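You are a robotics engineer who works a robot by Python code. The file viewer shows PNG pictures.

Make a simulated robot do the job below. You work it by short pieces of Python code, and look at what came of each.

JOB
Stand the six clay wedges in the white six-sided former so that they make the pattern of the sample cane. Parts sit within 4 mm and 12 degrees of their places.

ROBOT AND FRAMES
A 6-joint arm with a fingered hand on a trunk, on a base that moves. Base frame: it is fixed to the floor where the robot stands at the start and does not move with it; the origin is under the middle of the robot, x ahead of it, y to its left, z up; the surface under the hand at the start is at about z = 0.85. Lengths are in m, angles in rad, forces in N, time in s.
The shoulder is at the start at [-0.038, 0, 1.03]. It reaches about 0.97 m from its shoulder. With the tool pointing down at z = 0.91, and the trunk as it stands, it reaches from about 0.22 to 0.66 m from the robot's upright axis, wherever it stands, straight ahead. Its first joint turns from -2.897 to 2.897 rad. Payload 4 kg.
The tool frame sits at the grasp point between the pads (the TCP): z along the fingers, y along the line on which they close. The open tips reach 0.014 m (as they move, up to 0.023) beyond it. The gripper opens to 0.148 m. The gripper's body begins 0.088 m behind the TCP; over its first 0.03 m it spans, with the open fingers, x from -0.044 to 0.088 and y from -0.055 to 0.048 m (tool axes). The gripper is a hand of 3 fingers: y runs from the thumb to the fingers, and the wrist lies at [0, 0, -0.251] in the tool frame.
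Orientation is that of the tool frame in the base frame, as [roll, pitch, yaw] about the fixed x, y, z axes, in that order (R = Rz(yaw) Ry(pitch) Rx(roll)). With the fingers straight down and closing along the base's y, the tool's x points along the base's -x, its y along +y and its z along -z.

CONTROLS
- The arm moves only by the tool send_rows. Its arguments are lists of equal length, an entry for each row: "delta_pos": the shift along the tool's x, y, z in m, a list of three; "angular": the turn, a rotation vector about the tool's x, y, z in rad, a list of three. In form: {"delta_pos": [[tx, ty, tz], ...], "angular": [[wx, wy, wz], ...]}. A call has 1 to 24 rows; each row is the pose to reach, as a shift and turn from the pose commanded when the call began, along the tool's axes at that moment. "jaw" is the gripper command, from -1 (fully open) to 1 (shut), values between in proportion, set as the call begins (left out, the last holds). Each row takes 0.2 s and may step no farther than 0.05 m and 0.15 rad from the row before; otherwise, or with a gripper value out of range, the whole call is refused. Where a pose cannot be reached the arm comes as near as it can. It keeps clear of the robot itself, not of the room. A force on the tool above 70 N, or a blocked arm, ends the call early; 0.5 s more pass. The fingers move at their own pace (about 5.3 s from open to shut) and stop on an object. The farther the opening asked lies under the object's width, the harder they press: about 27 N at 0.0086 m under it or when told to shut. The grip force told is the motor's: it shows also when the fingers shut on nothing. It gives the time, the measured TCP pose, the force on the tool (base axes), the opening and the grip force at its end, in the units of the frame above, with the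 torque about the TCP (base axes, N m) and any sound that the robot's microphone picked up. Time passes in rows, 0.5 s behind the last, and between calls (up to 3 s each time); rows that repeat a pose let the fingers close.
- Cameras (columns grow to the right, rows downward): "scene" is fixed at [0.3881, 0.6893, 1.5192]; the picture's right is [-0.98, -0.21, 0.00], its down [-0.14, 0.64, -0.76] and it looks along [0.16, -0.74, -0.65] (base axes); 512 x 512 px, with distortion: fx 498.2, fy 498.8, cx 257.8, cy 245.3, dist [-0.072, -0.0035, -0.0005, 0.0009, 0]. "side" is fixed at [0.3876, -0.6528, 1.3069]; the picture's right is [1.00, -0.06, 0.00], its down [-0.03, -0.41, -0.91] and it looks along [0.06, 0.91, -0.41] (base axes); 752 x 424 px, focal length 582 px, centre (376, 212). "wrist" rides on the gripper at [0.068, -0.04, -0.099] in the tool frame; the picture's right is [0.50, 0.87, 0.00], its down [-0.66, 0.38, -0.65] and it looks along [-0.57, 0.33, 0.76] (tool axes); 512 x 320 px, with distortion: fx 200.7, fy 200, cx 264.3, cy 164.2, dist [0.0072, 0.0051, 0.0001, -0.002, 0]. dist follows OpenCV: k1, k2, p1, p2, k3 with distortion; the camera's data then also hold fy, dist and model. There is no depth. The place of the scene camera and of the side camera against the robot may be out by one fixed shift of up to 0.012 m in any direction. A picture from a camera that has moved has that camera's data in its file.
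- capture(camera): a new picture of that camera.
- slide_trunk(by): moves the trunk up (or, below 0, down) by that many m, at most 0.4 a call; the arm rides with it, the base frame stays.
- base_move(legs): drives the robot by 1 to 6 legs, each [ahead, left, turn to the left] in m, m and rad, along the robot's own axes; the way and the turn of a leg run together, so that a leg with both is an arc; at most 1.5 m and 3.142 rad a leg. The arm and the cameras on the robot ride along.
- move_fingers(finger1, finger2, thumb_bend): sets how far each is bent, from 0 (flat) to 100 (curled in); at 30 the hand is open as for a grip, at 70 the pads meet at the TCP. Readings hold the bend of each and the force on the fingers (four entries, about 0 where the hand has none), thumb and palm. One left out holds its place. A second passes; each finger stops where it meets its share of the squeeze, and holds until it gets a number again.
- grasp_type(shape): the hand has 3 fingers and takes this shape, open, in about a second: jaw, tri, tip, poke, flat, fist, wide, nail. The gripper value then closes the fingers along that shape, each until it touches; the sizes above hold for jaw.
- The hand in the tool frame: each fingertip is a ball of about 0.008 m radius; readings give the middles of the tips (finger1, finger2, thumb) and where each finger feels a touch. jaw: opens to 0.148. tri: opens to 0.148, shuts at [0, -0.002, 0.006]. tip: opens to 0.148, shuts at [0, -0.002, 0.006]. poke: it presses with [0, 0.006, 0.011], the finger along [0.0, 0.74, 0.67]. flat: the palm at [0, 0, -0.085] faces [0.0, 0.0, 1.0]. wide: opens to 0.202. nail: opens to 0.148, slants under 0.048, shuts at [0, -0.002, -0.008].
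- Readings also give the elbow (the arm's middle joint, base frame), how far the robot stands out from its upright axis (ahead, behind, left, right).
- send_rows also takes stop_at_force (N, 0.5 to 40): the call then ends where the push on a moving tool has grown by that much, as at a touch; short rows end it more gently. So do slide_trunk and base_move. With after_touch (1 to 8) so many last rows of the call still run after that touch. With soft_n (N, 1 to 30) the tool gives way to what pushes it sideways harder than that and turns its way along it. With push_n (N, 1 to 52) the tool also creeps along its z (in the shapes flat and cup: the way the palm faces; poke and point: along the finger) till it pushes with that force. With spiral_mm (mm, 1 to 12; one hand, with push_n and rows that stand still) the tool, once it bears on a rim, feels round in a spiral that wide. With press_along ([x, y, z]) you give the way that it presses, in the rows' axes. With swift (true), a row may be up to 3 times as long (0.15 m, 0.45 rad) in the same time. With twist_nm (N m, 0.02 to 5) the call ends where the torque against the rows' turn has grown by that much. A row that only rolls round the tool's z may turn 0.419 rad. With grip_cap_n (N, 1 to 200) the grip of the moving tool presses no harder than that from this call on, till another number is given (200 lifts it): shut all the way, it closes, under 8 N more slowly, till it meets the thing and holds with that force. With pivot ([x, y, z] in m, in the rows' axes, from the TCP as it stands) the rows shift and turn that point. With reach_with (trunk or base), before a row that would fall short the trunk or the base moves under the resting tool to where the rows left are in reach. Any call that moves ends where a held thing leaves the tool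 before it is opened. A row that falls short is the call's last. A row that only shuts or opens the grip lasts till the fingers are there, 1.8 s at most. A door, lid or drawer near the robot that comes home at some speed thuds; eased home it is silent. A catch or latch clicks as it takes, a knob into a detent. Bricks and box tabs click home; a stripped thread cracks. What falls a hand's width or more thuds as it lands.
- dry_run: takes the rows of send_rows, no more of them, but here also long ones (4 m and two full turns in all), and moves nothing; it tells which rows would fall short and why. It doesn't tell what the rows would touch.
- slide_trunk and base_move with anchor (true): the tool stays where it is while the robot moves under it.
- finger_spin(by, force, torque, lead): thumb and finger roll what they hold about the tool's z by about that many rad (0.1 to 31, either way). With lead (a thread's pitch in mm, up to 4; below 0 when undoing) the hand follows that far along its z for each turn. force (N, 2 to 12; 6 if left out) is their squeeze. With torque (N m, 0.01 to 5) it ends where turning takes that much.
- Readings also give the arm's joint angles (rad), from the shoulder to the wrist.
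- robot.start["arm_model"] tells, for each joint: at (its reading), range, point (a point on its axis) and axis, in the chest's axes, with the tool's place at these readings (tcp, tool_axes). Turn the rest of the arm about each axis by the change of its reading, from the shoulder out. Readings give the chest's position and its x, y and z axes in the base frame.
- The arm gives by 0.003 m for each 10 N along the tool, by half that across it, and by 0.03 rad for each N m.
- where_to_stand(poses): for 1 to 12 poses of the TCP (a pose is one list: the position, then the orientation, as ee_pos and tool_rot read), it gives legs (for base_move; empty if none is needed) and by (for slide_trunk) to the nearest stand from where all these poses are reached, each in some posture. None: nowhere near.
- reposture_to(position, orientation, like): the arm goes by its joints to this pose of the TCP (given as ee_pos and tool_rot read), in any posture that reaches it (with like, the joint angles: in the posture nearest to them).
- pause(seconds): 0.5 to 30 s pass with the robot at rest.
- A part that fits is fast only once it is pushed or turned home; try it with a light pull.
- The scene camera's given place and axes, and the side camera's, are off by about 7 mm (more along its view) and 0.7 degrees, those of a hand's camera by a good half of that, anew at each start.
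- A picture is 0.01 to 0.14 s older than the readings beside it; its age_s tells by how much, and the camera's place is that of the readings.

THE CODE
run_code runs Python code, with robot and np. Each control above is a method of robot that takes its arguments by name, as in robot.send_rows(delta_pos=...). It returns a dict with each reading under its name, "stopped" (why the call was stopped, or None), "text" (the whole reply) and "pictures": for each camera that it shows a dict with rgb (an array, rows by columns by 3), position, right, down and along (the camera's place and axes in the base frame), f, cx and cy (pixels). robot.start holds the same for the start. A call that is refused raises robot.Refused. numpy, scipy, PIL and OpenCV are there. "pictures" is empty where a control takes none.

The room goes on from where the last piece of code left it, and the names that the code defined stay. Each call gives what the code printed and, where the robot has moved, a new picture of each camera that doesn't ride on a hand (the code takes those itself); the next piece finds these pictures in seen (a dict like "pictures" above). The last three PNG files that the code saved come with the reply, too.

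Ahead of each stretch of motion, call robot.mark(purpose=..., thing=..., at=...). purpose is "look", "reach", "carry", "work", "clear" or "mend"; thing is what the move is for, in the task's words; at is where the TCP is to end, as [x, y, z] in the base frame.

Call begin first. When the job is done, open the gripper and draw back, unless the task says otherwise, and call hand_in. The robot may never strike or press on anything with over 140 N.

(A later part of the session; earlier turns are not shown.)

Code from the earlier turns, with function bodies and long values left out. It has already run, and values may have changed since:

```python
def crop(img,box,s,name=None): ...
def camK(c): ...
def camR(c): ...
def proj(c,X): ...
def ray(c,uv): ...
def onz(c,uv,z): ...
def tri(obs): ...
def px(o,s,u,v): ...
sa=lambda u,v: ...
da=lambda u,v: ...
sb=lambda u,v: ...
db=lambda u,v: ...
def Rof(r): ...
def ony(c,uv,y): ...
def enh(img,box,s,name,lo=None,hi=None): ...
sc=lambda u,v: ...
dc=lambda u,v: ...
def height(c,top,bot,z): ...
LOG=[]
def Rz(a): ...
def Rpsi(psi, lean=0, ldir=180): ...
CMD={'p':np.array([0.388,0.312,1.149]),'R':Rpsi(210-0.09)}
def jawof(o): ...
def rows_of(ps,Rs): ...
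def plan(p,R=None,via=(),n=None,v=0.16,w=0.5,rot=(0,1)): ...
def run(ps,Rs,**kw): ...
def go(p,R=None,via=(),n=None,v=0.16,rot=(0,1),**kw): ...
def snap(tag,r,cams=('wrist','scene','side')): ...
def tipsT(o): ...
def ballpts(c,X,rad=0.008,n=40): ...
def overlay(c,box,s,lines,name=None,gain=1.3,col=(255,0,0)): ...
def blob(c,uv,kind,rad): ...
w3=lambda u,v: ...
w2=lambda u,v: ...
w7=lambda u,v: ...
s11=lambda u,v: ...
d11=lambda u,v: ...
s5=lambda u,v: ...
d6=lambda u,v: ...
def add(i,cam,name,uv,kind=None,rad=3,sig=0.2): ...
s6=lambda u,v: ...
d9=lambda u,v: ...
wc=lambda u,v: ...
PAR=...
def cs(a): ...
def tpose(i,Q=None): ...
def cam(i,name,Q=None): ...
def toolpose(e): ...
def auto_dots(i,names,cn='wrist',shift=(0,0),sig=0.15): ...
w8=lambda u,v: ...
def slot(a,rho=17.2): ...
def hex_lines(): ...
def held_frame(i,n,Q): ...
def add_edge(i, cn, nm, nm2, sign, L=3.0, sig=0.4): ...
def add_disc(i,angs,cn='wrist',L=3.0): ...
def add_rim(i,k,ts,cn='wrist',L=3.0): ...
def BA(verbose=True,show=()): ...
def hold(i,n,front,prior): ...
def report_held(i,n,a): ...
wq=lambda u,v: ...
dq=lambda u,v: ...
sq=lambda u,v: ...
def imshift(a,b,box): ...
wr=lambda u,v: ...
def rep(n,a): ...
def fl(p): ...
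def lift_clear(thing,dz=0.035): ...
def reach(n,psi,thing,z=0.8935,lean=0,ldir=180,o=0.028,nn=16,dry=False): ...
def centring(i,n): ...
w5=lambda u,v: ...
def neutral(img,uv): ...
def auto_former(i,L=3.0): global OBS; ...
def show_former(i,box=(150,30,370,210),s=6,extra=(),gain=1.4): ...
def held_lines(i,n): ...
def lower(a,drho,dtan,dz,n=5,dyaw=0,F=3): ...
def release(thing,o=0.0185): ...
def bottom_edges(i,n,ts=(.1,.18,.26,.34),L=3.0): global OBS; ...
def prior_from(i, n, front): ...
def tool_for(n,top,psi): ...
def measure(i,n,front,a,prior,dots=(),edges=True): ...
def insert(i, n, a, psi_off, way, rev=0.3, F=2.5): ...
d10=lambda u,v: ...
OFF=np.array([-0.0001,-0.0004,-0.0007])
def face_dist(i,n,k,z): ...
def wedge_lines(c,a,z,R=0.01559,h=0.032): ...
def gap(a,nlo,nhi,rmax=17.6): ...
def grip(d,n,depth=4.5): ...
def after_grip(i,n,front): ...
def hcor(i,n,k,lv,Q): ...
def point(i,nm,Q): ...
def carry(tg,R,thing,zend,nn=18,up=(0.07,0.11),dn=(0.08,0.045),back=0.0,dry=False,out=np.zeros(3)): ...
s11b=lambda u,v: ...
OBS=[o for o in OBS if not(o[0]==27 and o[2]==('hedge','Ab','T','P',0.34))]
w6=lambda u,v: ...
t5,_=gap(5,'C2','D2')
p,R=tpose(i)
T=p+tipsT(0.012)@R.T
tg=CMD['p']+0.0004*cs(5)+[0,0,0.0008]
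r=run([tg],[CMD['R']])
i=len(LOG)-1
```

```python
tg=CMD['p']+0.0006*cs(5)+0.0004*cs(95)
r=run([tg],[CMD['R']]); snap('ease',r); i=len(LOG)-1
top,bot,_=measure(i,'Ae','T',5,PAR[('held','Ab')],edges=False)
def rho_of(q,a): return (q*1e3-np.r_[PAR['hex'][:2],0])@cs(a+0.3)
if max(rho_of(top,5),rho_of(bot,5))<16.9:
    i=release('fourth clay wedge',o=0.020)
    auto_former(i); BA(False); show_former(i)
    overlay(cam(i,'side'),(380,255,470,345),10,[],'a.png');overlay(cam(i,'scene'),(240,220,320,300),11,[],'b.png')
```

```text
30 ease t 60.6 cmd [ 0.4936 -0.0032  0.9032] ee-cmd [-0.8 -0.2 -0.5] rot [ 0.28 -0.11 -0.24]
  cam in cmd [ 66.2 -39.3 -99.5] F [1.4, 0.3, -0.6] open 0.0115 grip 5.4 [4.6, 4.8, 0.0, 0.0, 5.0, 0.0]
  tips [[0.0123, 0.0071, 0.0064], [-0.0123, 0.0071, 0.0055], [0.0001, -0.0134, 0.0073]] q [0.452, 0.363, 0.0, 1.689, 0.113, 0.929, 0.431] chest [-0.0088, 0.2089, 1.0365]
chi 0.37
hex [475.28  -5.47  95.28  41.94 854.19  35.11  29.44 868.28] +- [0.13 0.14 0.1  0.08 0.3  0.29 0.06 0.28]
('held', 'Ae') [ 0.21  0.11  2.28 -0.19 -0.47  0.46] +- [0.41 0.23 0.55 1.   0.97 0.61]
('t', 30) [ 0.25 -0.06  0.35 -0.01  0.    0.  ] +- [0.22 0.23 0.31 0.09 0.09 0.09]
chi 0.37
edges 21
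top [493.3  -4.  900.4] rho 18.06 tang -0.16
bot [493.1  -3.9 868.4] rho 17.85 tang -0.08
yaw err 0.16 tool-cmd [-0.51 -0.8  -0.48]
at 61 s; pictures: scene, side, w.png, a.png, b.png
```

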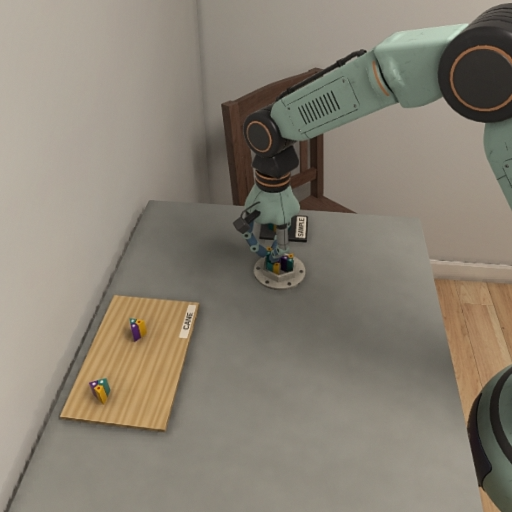

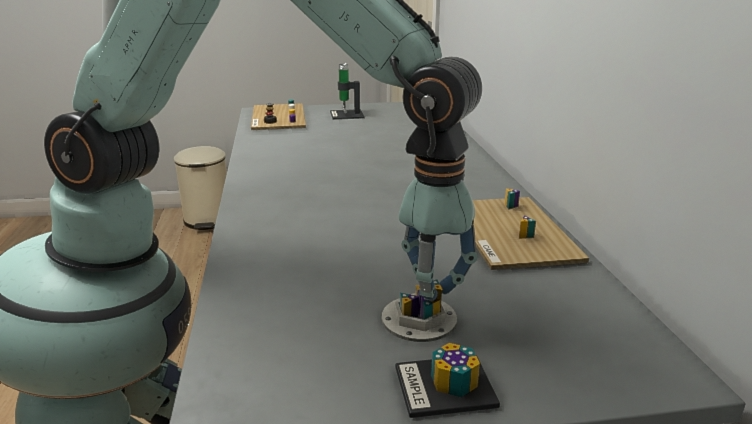

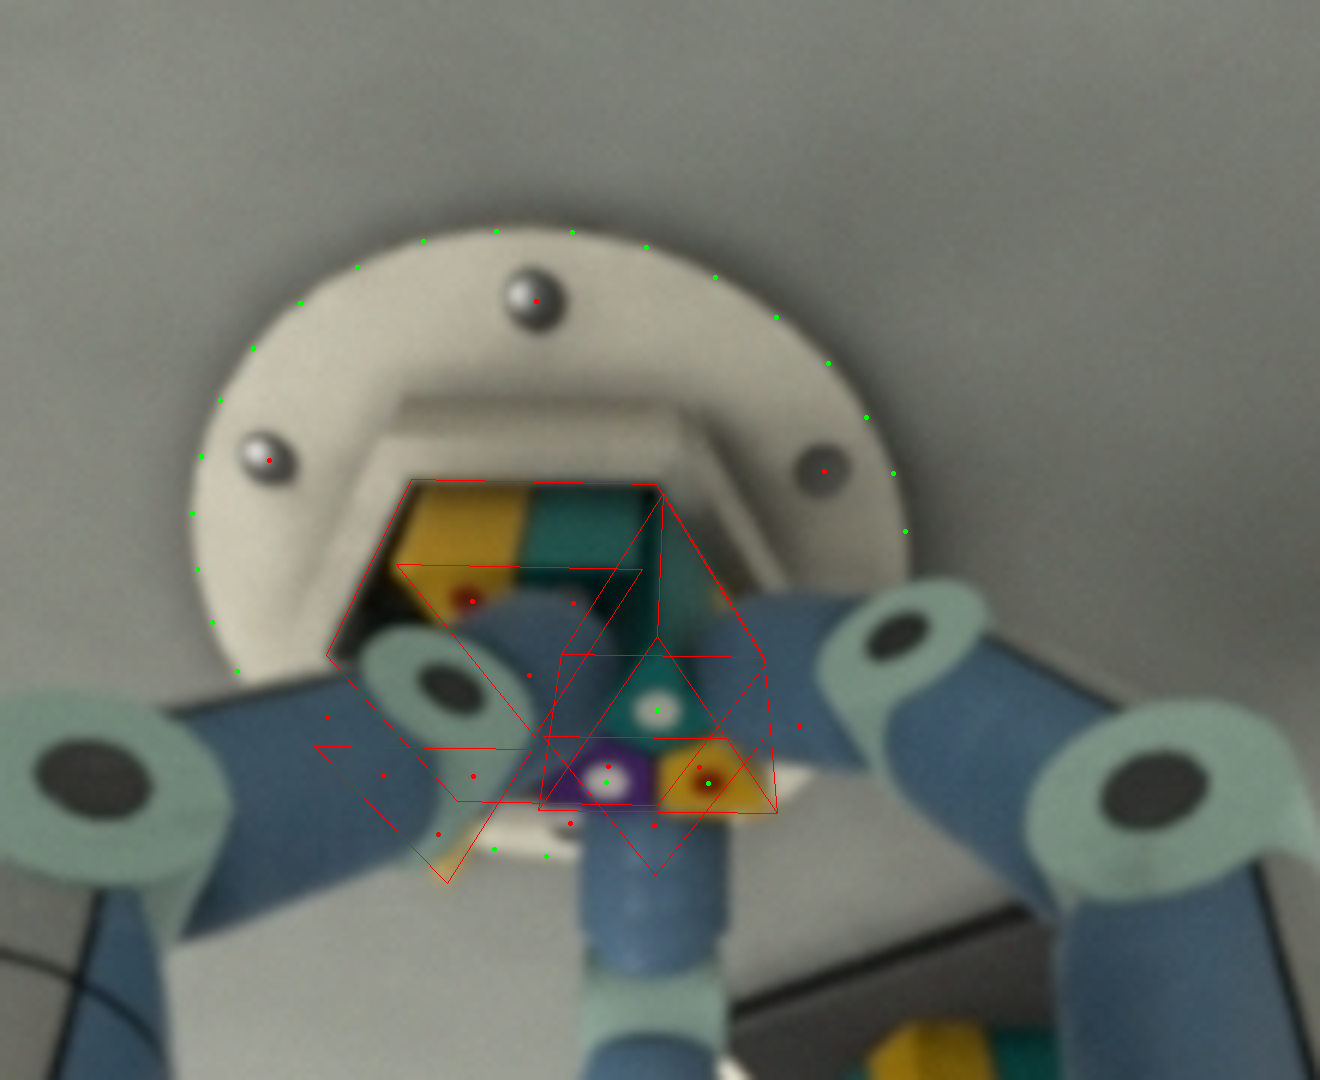

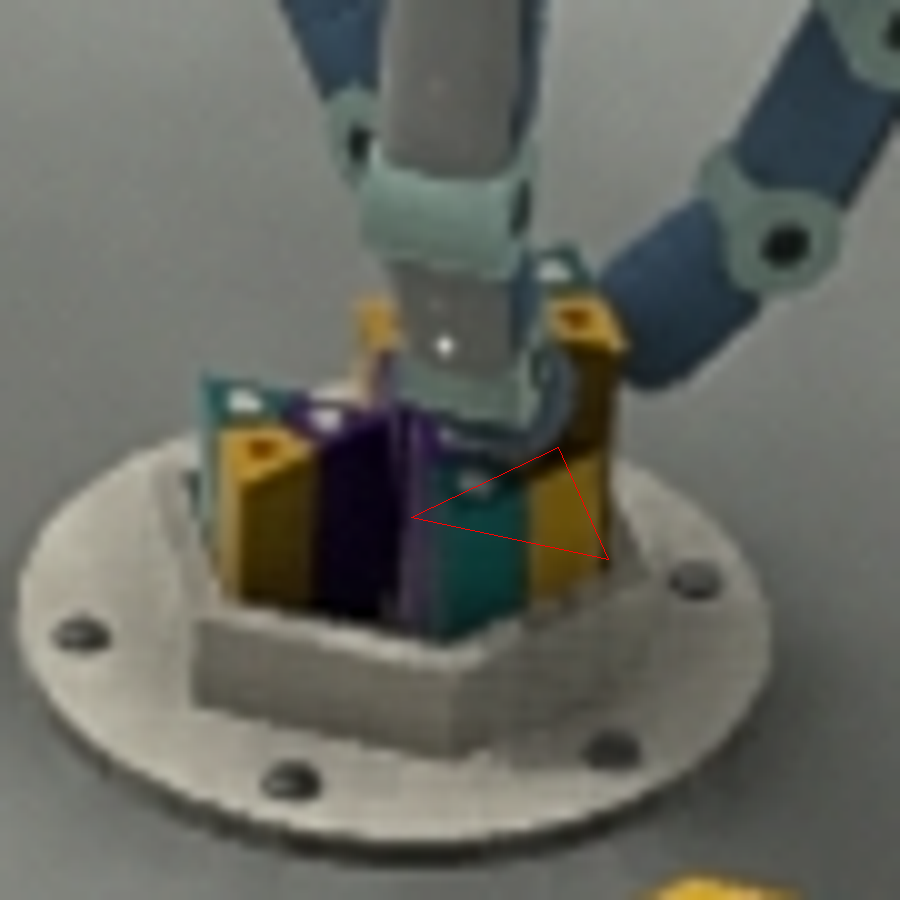

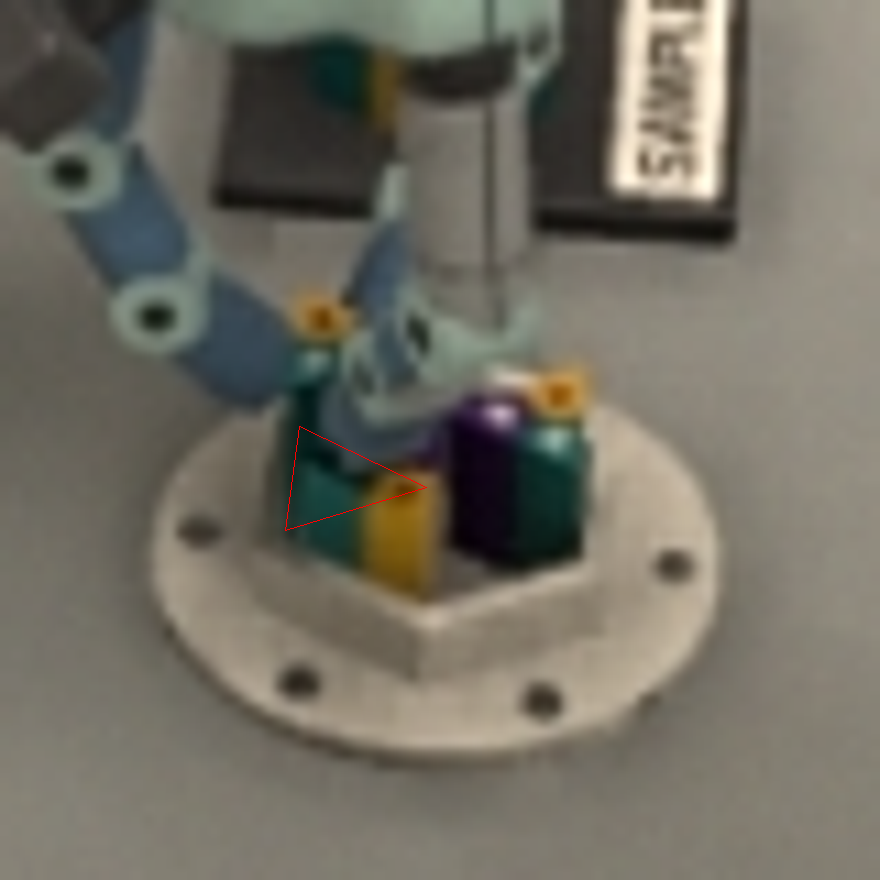

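```python
tg=CMD['p']-0.0016*cs(5)+0.0005*cs(95)
robot.mark(purpose='mend',thing='fourth clay wedge',at=fl(tg))
r=run([tg],[CMD['R']]); snap('ease',r); i=len(LOG)-1
top,bot,_=measure(i,'Af','T',5,PAR[('held','Ab')],edges=False)
def look(i):
    auto_former(i); BA(False); show_former(i)
    overlay(cam(i,'side'),(380,255,470,345),10,[],'a.png');overlay(cam(i,'scene'),(240,220,320,300),11,[],'b.png')
if max(rho_of(top,5),rho_of(bot,5))<16.95:
    i=release('fourth clay wedge',o=0.020); look(i)
```

```text
31 ease t 61.1 cmd [ 0.4919 -0.0029  0.9032] ee-cmd [-0.5 -0.5  2.1] rot [ 0.23 -0.15 -0.24]
  cam in cmd [  66.9  -38.6 -102. ] F [-0.3, 0.2, 0.5] open 0.0115 grip 4.7 [4.7, 4.9, 0.0, 0.0, 5.1, 0.1]
  tips [[0.0123, 0.0071, 0.0064], [-0.0123, 0.0071, 0.0055], [0.0001, -0.0134, 0.0073]] q [0.452, 0.358, 0.0, 1.696, 0.113, 0.927, 0.429] chest [-0.009, 0.2089, 1.0365]
chi 0.36
hex [475.27  -5.49  95.28  41.94 854.19  35.11  29.43 868.27] +- [0.12 0.13 0.1  0.08 0.3  0.29 0.06 0.28]
('held', 'Af') [ 0.23  0.09  2.27 -0.12 -0.46  0.5 ] +- [0.41 0.23 0.55 1.   0.96 0.61]
('t', 31) [ 0.13  0.26  0.35  0.   -0.   -0.  ] +- [0.21 0.22 0.3  0.09 0.09 0.09]
chi 0.36
edges 22
top [491.8  -3.4 901.7] rho 16.68 tang 0.57
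bot [491.6  -3.3 869.7] rho 16.46 tang 0.67
yaw err 0.10 tool-cmd [-0.34 -0.62  0.8 ]
32 rel t 62.1 cmd [ 0.4919 -0.0029  0.9032] ee-cmd [-0.5 -0.5  2. ] rot [ 0.23 -0.15 -0.24]
  cam in cmd [  67.   -38.6 -101.8] F [0.3, -0.5, -0.1] open 0.0189 grip 0.0 [0.0, 0.0, 0.0, 0.0, 0.0, 0.1]
  tips [[0.0162, 0.0087, 0.0056], [-0.0149, 0.0094, 0.0065], [-0.0002, -0.0177, 0.0059]] q [0.452, 0.358, 0.0, 1.696, 0.113, 0.929, 0.429] chest [-0.0089, 0.2089, 1.0365]
chi 0.36
at 62 s; pictures: scene, side, w.png, a.png, b.png
```

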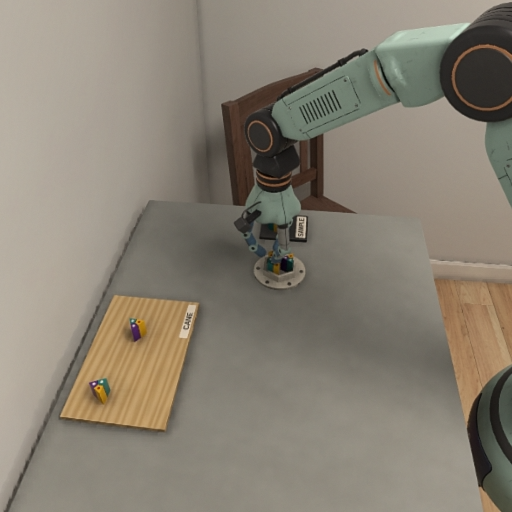

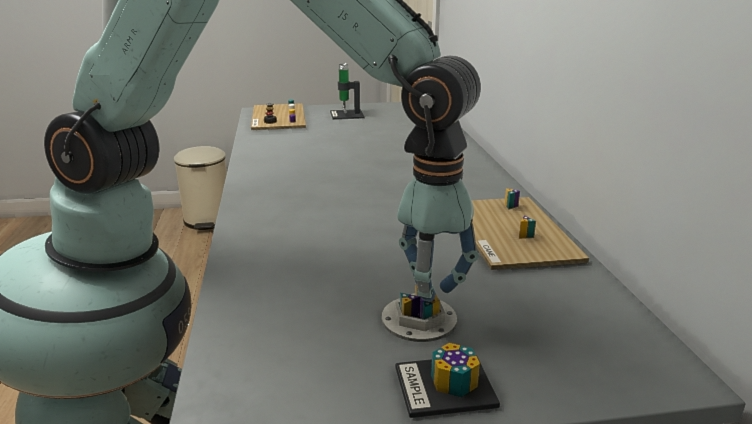

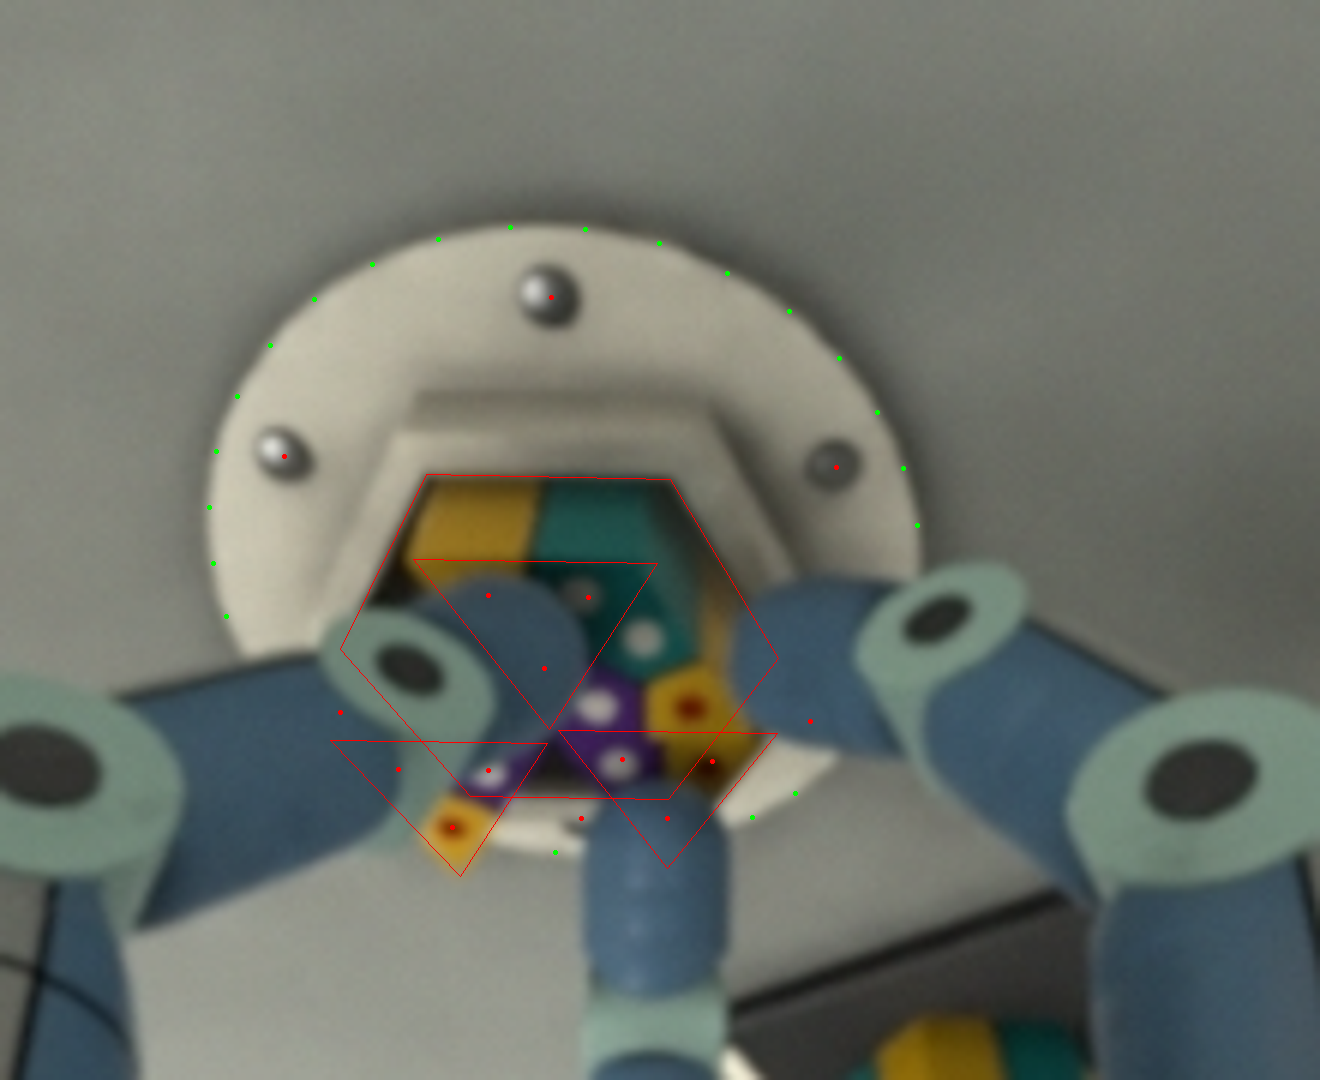

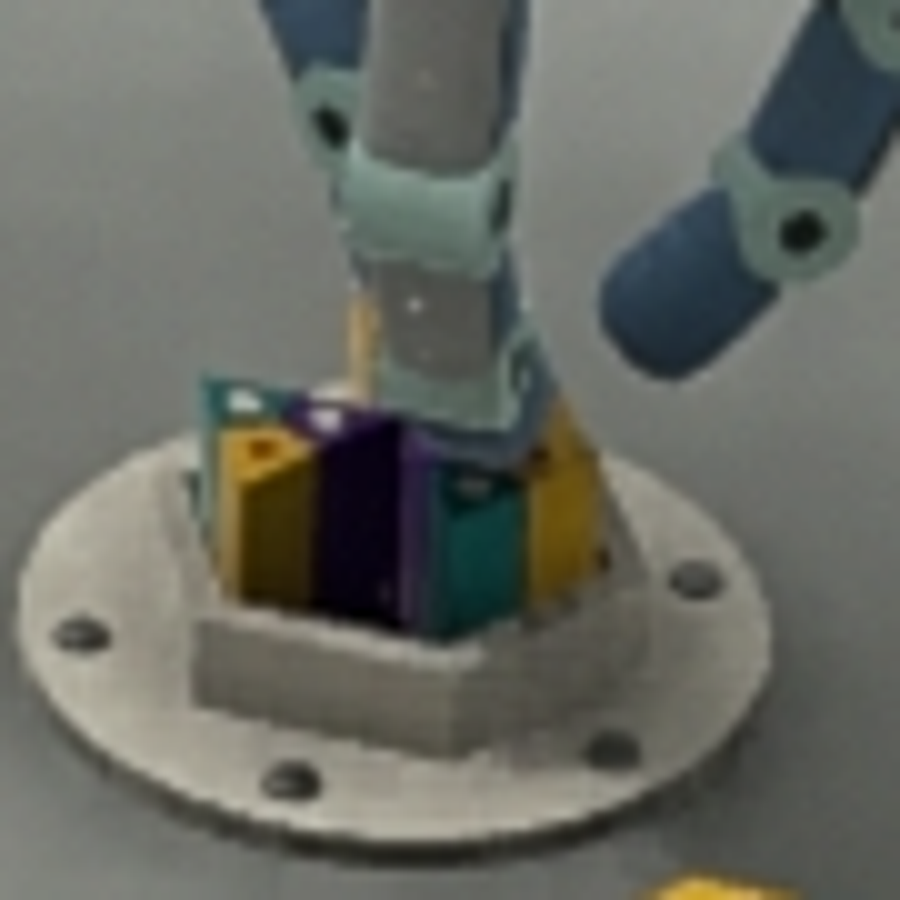

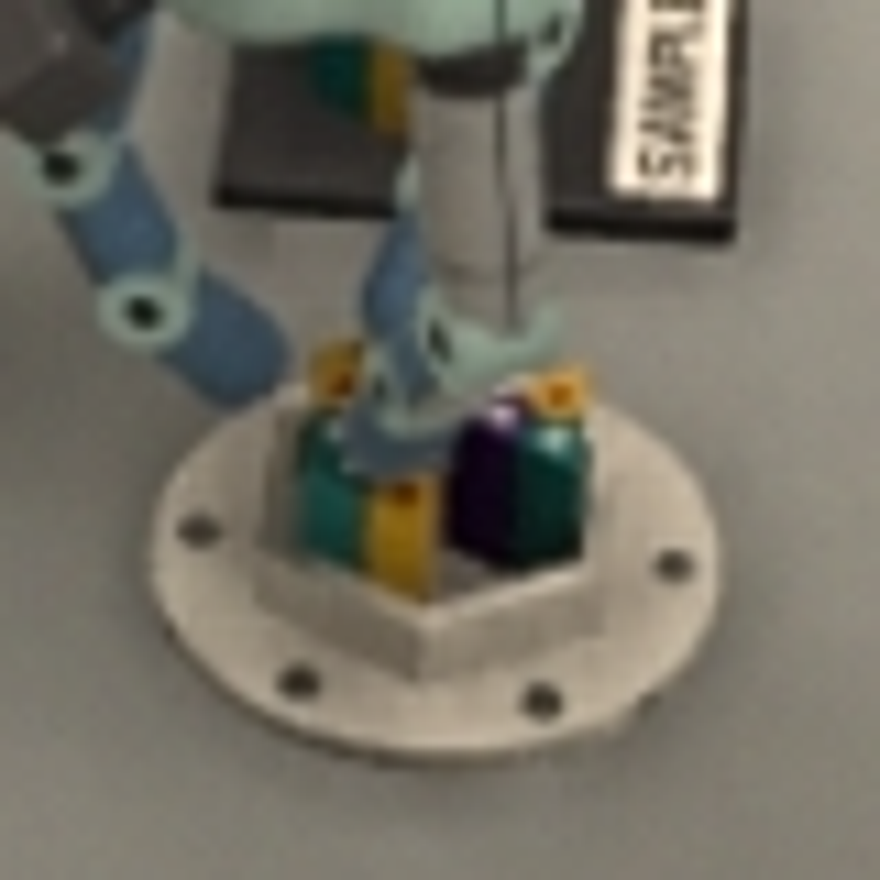

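```python
PAR[('w','A2')]=np.array([490.8,-3.5,185.3]); PAR[('w','D3')]=PAR[('w','D2')]+[-.4,.4,0]; PAR[('w','C3')]=PAR[('w','C2')]+[-.4,-.3,0]; INF=['F3','D3','C3','A2']
auto_dots(32,['A2P','A2Y','A2T','C3P','D3T','F3Y'])
def reach(n,psi,thing,z=0.8935,lean=0,ldir=180,o=0.028,nn=16,dry=False):
    w=PAR[('w',n)]; psi=psi+((w[2]-psi+60)%120-60); R=Rpsi(psi,lean,ldir)
    tg=np.array([w[0]*1e-3,w[1]*1e-3,z-0.006])-R[:,2]*0.006-OFF
    ps,Rs=plan(tg,R,via=[CMD['p']+[0,0,0.06],CMD['p']+(tg-CMD['p'])*[.2,.2,0]+[0,0,0.06],tg+[-0.004,0,0.07],tg+[0,0,0.06],tg+[0,0,0.04]],n=nn,rot=(0.04,0.85))
    t=robot.dry_run(**rows_of(ps,Rs))['text']
    if dry or not t.startswith('every row'):
        print(t); print(((np.array(ps)-tg)*1e3).round(1)); return
    robot.mark(purpose='reach',thing=thing,at=fl(tg))
    r=run(ps,Rs,jaw=jawof(o)); return snap(n+'_down',r)
OFF=np.array([-0.0003,-0.0008,-0.0010])
e=reach('B',90,'fifth clay wedge',z=0.8952,nn=16,o=0.026); i=len(LOG)-1
d,dy=centring(i,'B')
def dots_lines(): return [point(0,('dot',n,k),PAR)[None] for n in INF for k in 'PYT']
overlay(cam(i,'side'),(390,275,455,335),15,dots_lines(),'a.png');overlay(cam(i,'scene'),(252,235,308,291),16,dots_lines(),'b.png');
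```

```text
moved 32 wrist ('dot', 'A2', 'P') [-1.95  0.95]
moved 32 wrist ('dot', 'A2', 'Y') [-1.78  0.94]
moved 32 wrist ('dot', 'A2', 'T') [-1.75  1.07]
moved 32 wrist ('dot', 'D3', 'T') [-2.13  1.09]
33 B_down t 65.7 cmd [0.6822 0.2082 0.8962] ee-cmd [ 1.4 -0.7 -1.2] rot [-0.15 -0.15  0.14]
  cam in cmd [ 67.2 -40.3 -99.5] F [0.8, 0.4, 0.3] open 0.0252 grip 0.0 [0.0, 0.0, 0.1, 0.0, 0.1, 0.0]
  tips [[0.0186, 0.0118, 0.0061], [-0.0182, 0.0108, 0.0057], [0.0, -0.0214, 0.0066]] q [0.0, 0.744, 0.0, 0.976, -0.002, 1.232, 0.522] chest [-0.0089, 0.2089, 1.0365]
moved 33 wrist ('dot', 'B', 'P') [-0.43  0.81]
moved 33 wrist ('dot', 'B', 'Y') [-0.47  0.74]
moved 33 wrist ('dot', 'B', 'T') [-0.5   0.78]
('w', 'B') [681.81 207.33  89.93] +- [0.17 0.19 0.17]
('t', 33) [ 0.25  0.36 -0.25  0.    0.    0.01] +- [0.2  0.34 0.39 0.09 0.09 0.09]
chi 0.36
wedge top - tips centre [-0.58 -0.16  3.13] yaw -0.1 tool-cmd [ 0.22 -0.68 -1.29]
at 66 s; pictures: scene, side, w.png, a.png, b.png
```

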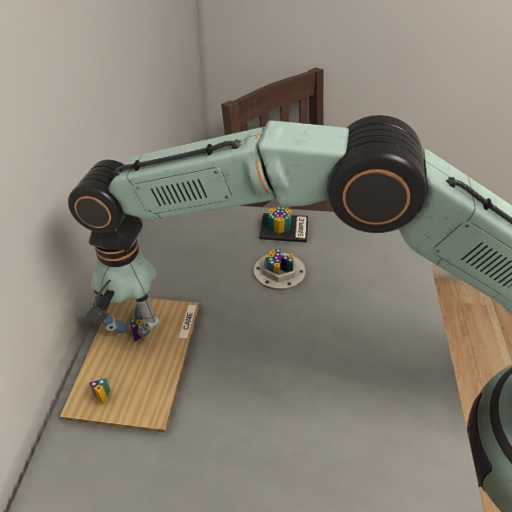

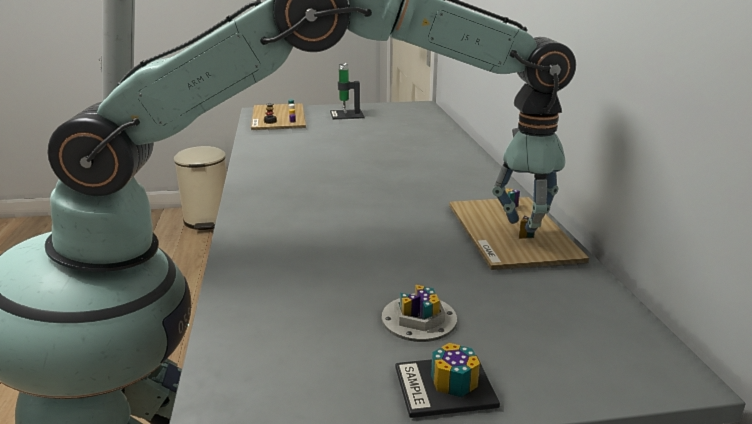

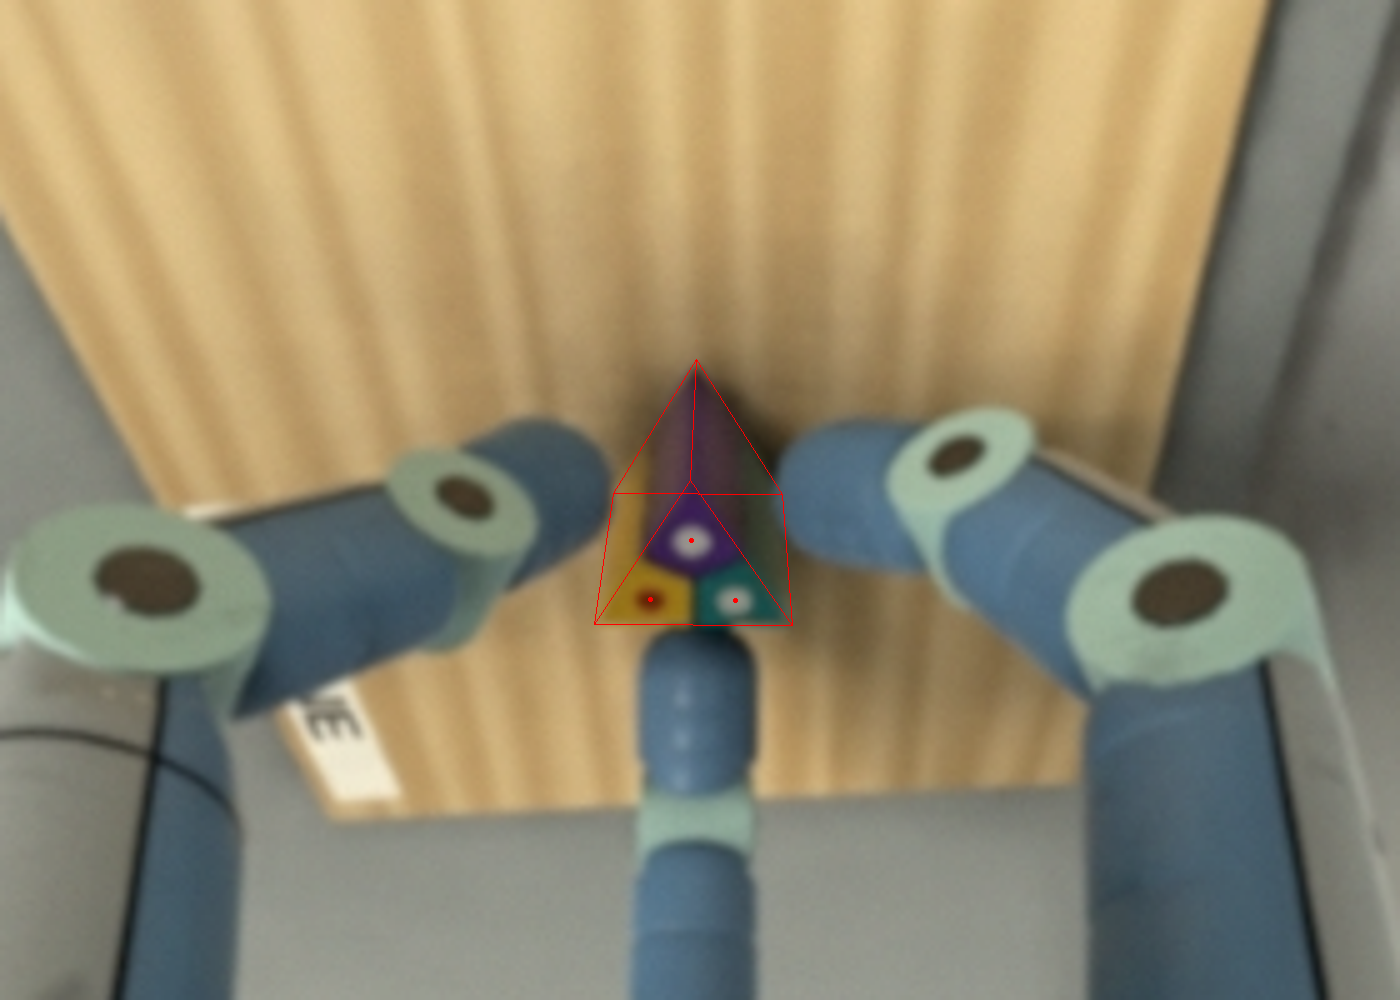

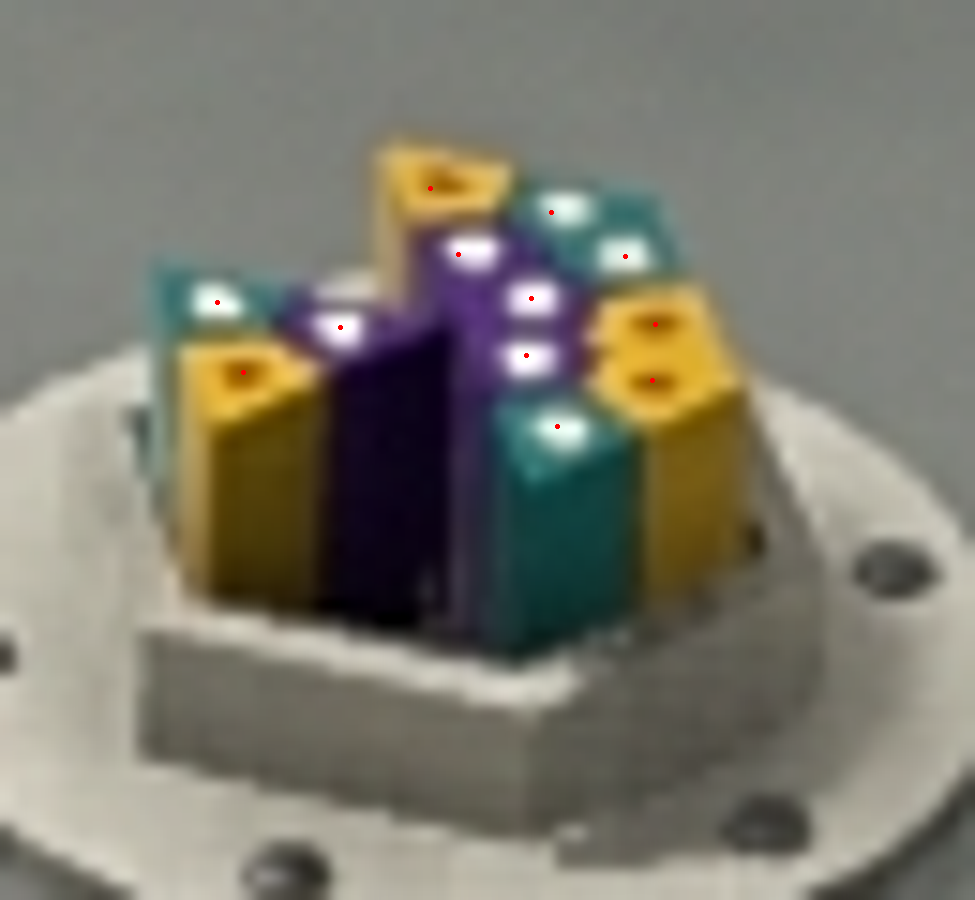

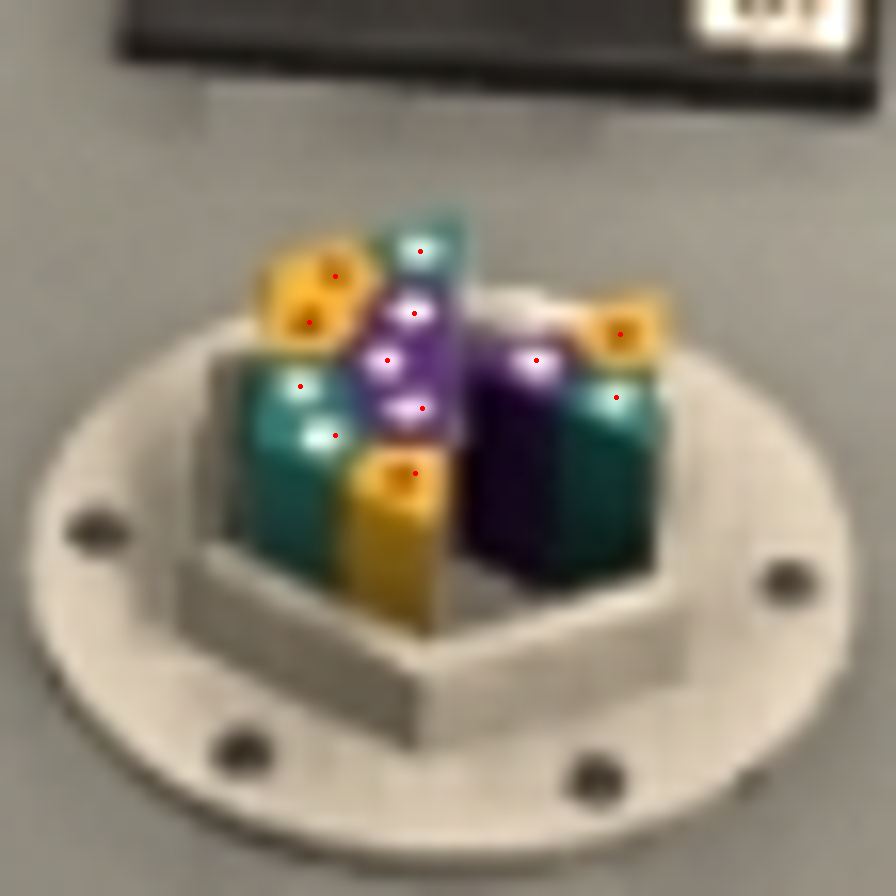

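```python
OBS=[o for o in OBS if not(o[0]==32 and o[2]==('dot','D3','T'))]
PAR[('w','D3')]=PAR[('w','D2')]+[0,.3,0]
alld=[n+k for n in INF for k in 'PYT']
auto_dots(33,alld,'scene',sig=0.2); auto_dots(33,[x for x in alld if x[-1]!='Y'],'side',sig=0.2)
BA(False); rep('F3',185); rep('D3',65); rep('C3',305); rep('A2',5)
t245,room=gap(245,'F3','C3'); gap(125,'D3','F3')
i=grip(d*[.6,.6,1],'B',2.8); after_grip(i,'B','P')
sp,a=slot(245,22); p,R=tool_for('B',sp+t245*1e-3*cs(a+90)+[0,0,0.9055],a+180)
OFFH=np.array([-0.0006,-0.0003,-0.0002])
carry(p-OFFH,R,'fifth clay wedge',0.903,nn=20,up=(0.05,0.08),dn=(0.07,0.045),out=0.3*cs(a),dry=True)
```

```text
chi 0.36
F3 rho 16.53 tang 1.49 yaw 0.5
D3 rho 16.52 tang 0.89 yaw 0.1
C3 rho 16.40 tang 0.38 yaw 1.7
A2 rho 14.13 tang 0.43 yaw -0.4
slot 245 room 1.93 tang 0.89 rho touch neighbours 15.67 even 16.96
slot 125 room 3.48 tang 1.19 rho touch neighbours 14.12 even 16.44
34 B_grip t 67.5 cmd [0.6818 0.2081 0.8965] ee-cmd [-0.2 -0.7 -0.8] rot [-0.08 -0.26  0.03]
  cam in cmd [ 67.  -42.2 -98.9] F [-0.8, 0.0, 0.1] open 0.013 grip 4.9 [4.4, 4.6, 0.1, 0.0, 4.2, 0.1]
  tips [[0.0122, 0.0066, 0.006], [-0.0115, 0.0059, 0.0061], [0.0001, -0.0136, 0.0047]] q [0.0, 0.738, 0.0, 0.981, -0.002, 1.23, 0.522] chest [-0.0089, 0.2089, 1.0365]
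[[0.0071, 0.0038, 0.0061], [-0.0064, 0.0037, 0.0062], [0.0004, -0.0078, 0.0048]] [0.07, 0.18, -0.08]
[ 0.    0.01  3.38  0.19 -0.04  0.07]
moved 34 wrist ('hdot', 'B', 'P') [ 0.32 -1.  ]
moved 34 wrist ('hdot', 'B', 'Y') [ 0.17 -1.  ]
moved 34 wrist ('hdot', 'B', 'T') [ 0.18 -1.34]
chi 0.36
bottom edge offsets [np.float64(0.3), np.float64(-0.0), np.float64(-0.1), np.float64(0.3), np.float64(-0.6), np.float64(-1.0), np.float64(-0.2), np.float64(0.3)]
('held', 'B') [ 0.54 -0.15  3.84  2.05 -0.26  0.26] +- [0.36 0.21 0.51 0.44 0.54 0.59]
chi 0.36
every row is in reach
fingertips at the last pose, as now bent (base frame): [[0.48, -0.026, 0.904], [0.461, -0.038, 0.904], [0.458, -0.016, 0.904]]
[[  -0.    -0.     2.6  214.8  234.   -10.4]
 [  -0.2   -0.2   10.3  214.6  233.8   -2.7]
 [  -1.9   -2.1   22.8  212.9  231.9    9.8]
 [  -8.9  -10.1   37.1  205.9  223.9   24.1]
 [ -22.2  -25.1   48.5  192.6  208.9   35.5]
 [ -38.5  -43.4   56.2  176.3  190.6   43.1]
 [ -55.2  -62.3   61.2  159.6  171.7   48.2]
 [ -72.1  -81.3   64.6  142.6  152.7   51.6]
 [ -89.2 -100.4   66.8  125.6  133.6   53.8]
 [-106.3 -119.6   68.   108.5  114.4   55. ]
 [-123.4 -138.7   68.4   91.4   95.3   55.4]
 [-140.6 -157.8   67.8   74.2   76.2   54.8]
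 [-157.8 -176.9   66.2   57.    57.1   53.2]
 [-175.  -195.8   63.3   39.8   38.2   50.2]
 [-192.  -214.2   58.    22.8   19.8   45. ]
 [-206.7 -229.6   49.2    8.1    4.4   36.2]
 [-215.  -237.2   35.6   -0.2   -3.2   22.6]
 [-215.8 -236.5   22.9   -1.    -2.5    9.9]
 [-215.1 -234.7   15.5   -0.3   -0.7    2.5]
 [-214.8 -234.    13.     0.     0.     0. ]]
at 68 s; pictures: scene, side, w.png
```

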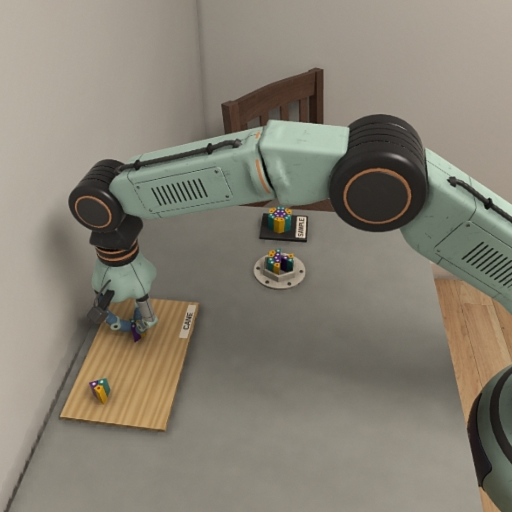

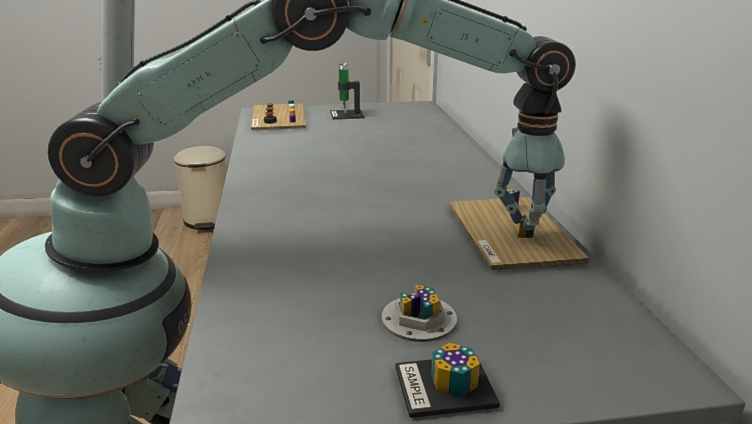

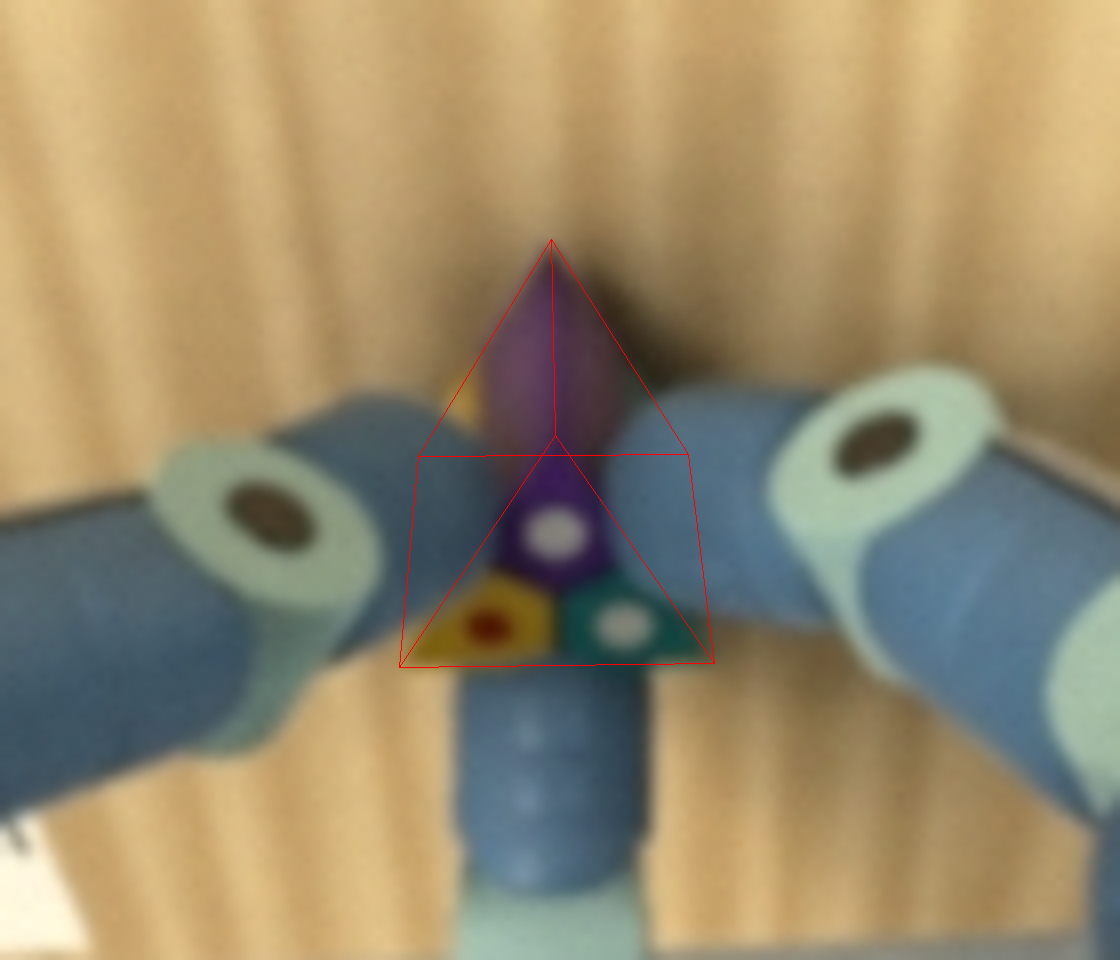

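```python
i=carry(p-OFFH,R,'fifth clay wedge',0.903,nn=20,up=(0.05,0.08),dn=(0.07,0.045),out=0.3*cs(a))
measure(i,'Bb','P',245,PAR[('held','B')],edges=False);
```

```text
35 over t 71.8 cmd [ 0.467  -0.0259  0.9095] ee-cmd [-2.5 -1.8  0.3] rot [ 0.16  0.   -0.12]
  cam in cmd [  65.6  -39.6 -101.4] F [0.1, -0.1, 0.5] open 0.0113 grip 4.5 [4.2, 4.4, 0.1, 0.1, 4.5, 0.0]
  tips [[0.0131, 0.0056, 0.0058], [-0.0115, 0.0059, 0.0061], [-0.0004, -0.0135, 0.0063]] q [0.511, 0.304, 0.0, 1.78, 0.108, 0.866, 0.377] chest [-0.0088, 0.2089, 1.0365]
moved 35 wrist ('hdot', 'Bb', 'P') [-1.04 -0.69]
moved 35 wrist ('hdot', 'Bb', 'Y') [-0.92 -0.87]
moved 35 wrist ('hdot', 'Bb', 'T') [-0.86 -0.31]
chi 0.36
hex [475.28  -5.56  95.27  41.93 854.26  35.1   29.42 868.34] +- [0.11 0.12 0.1  0.08 0.29 0.29 0.06 0.27]
('held', 'Bb') [ 0.62 -0.91  3.91  0.32  0.48  0.34] +- [0.4  0.22 0.55 1.04 0.97 0.62]
('t', 35) [-0.3   0.44  0.37  0.02  0.01  0.01] +- [0.2  0.2  0.25 0.09 0.09 0.09]
chi 0.36
edges 24
top [465.3 -25.9 905.7] rho 22.63 tang -0.57
bot [466.2 -26.3 873.7] rho 22.68 tang 0.44
yaw err -0.04 tool-cmd [-1.79 -0.97  0.09]
at 72 s; pictures: scene, side, w.png, a.png, b.png
```

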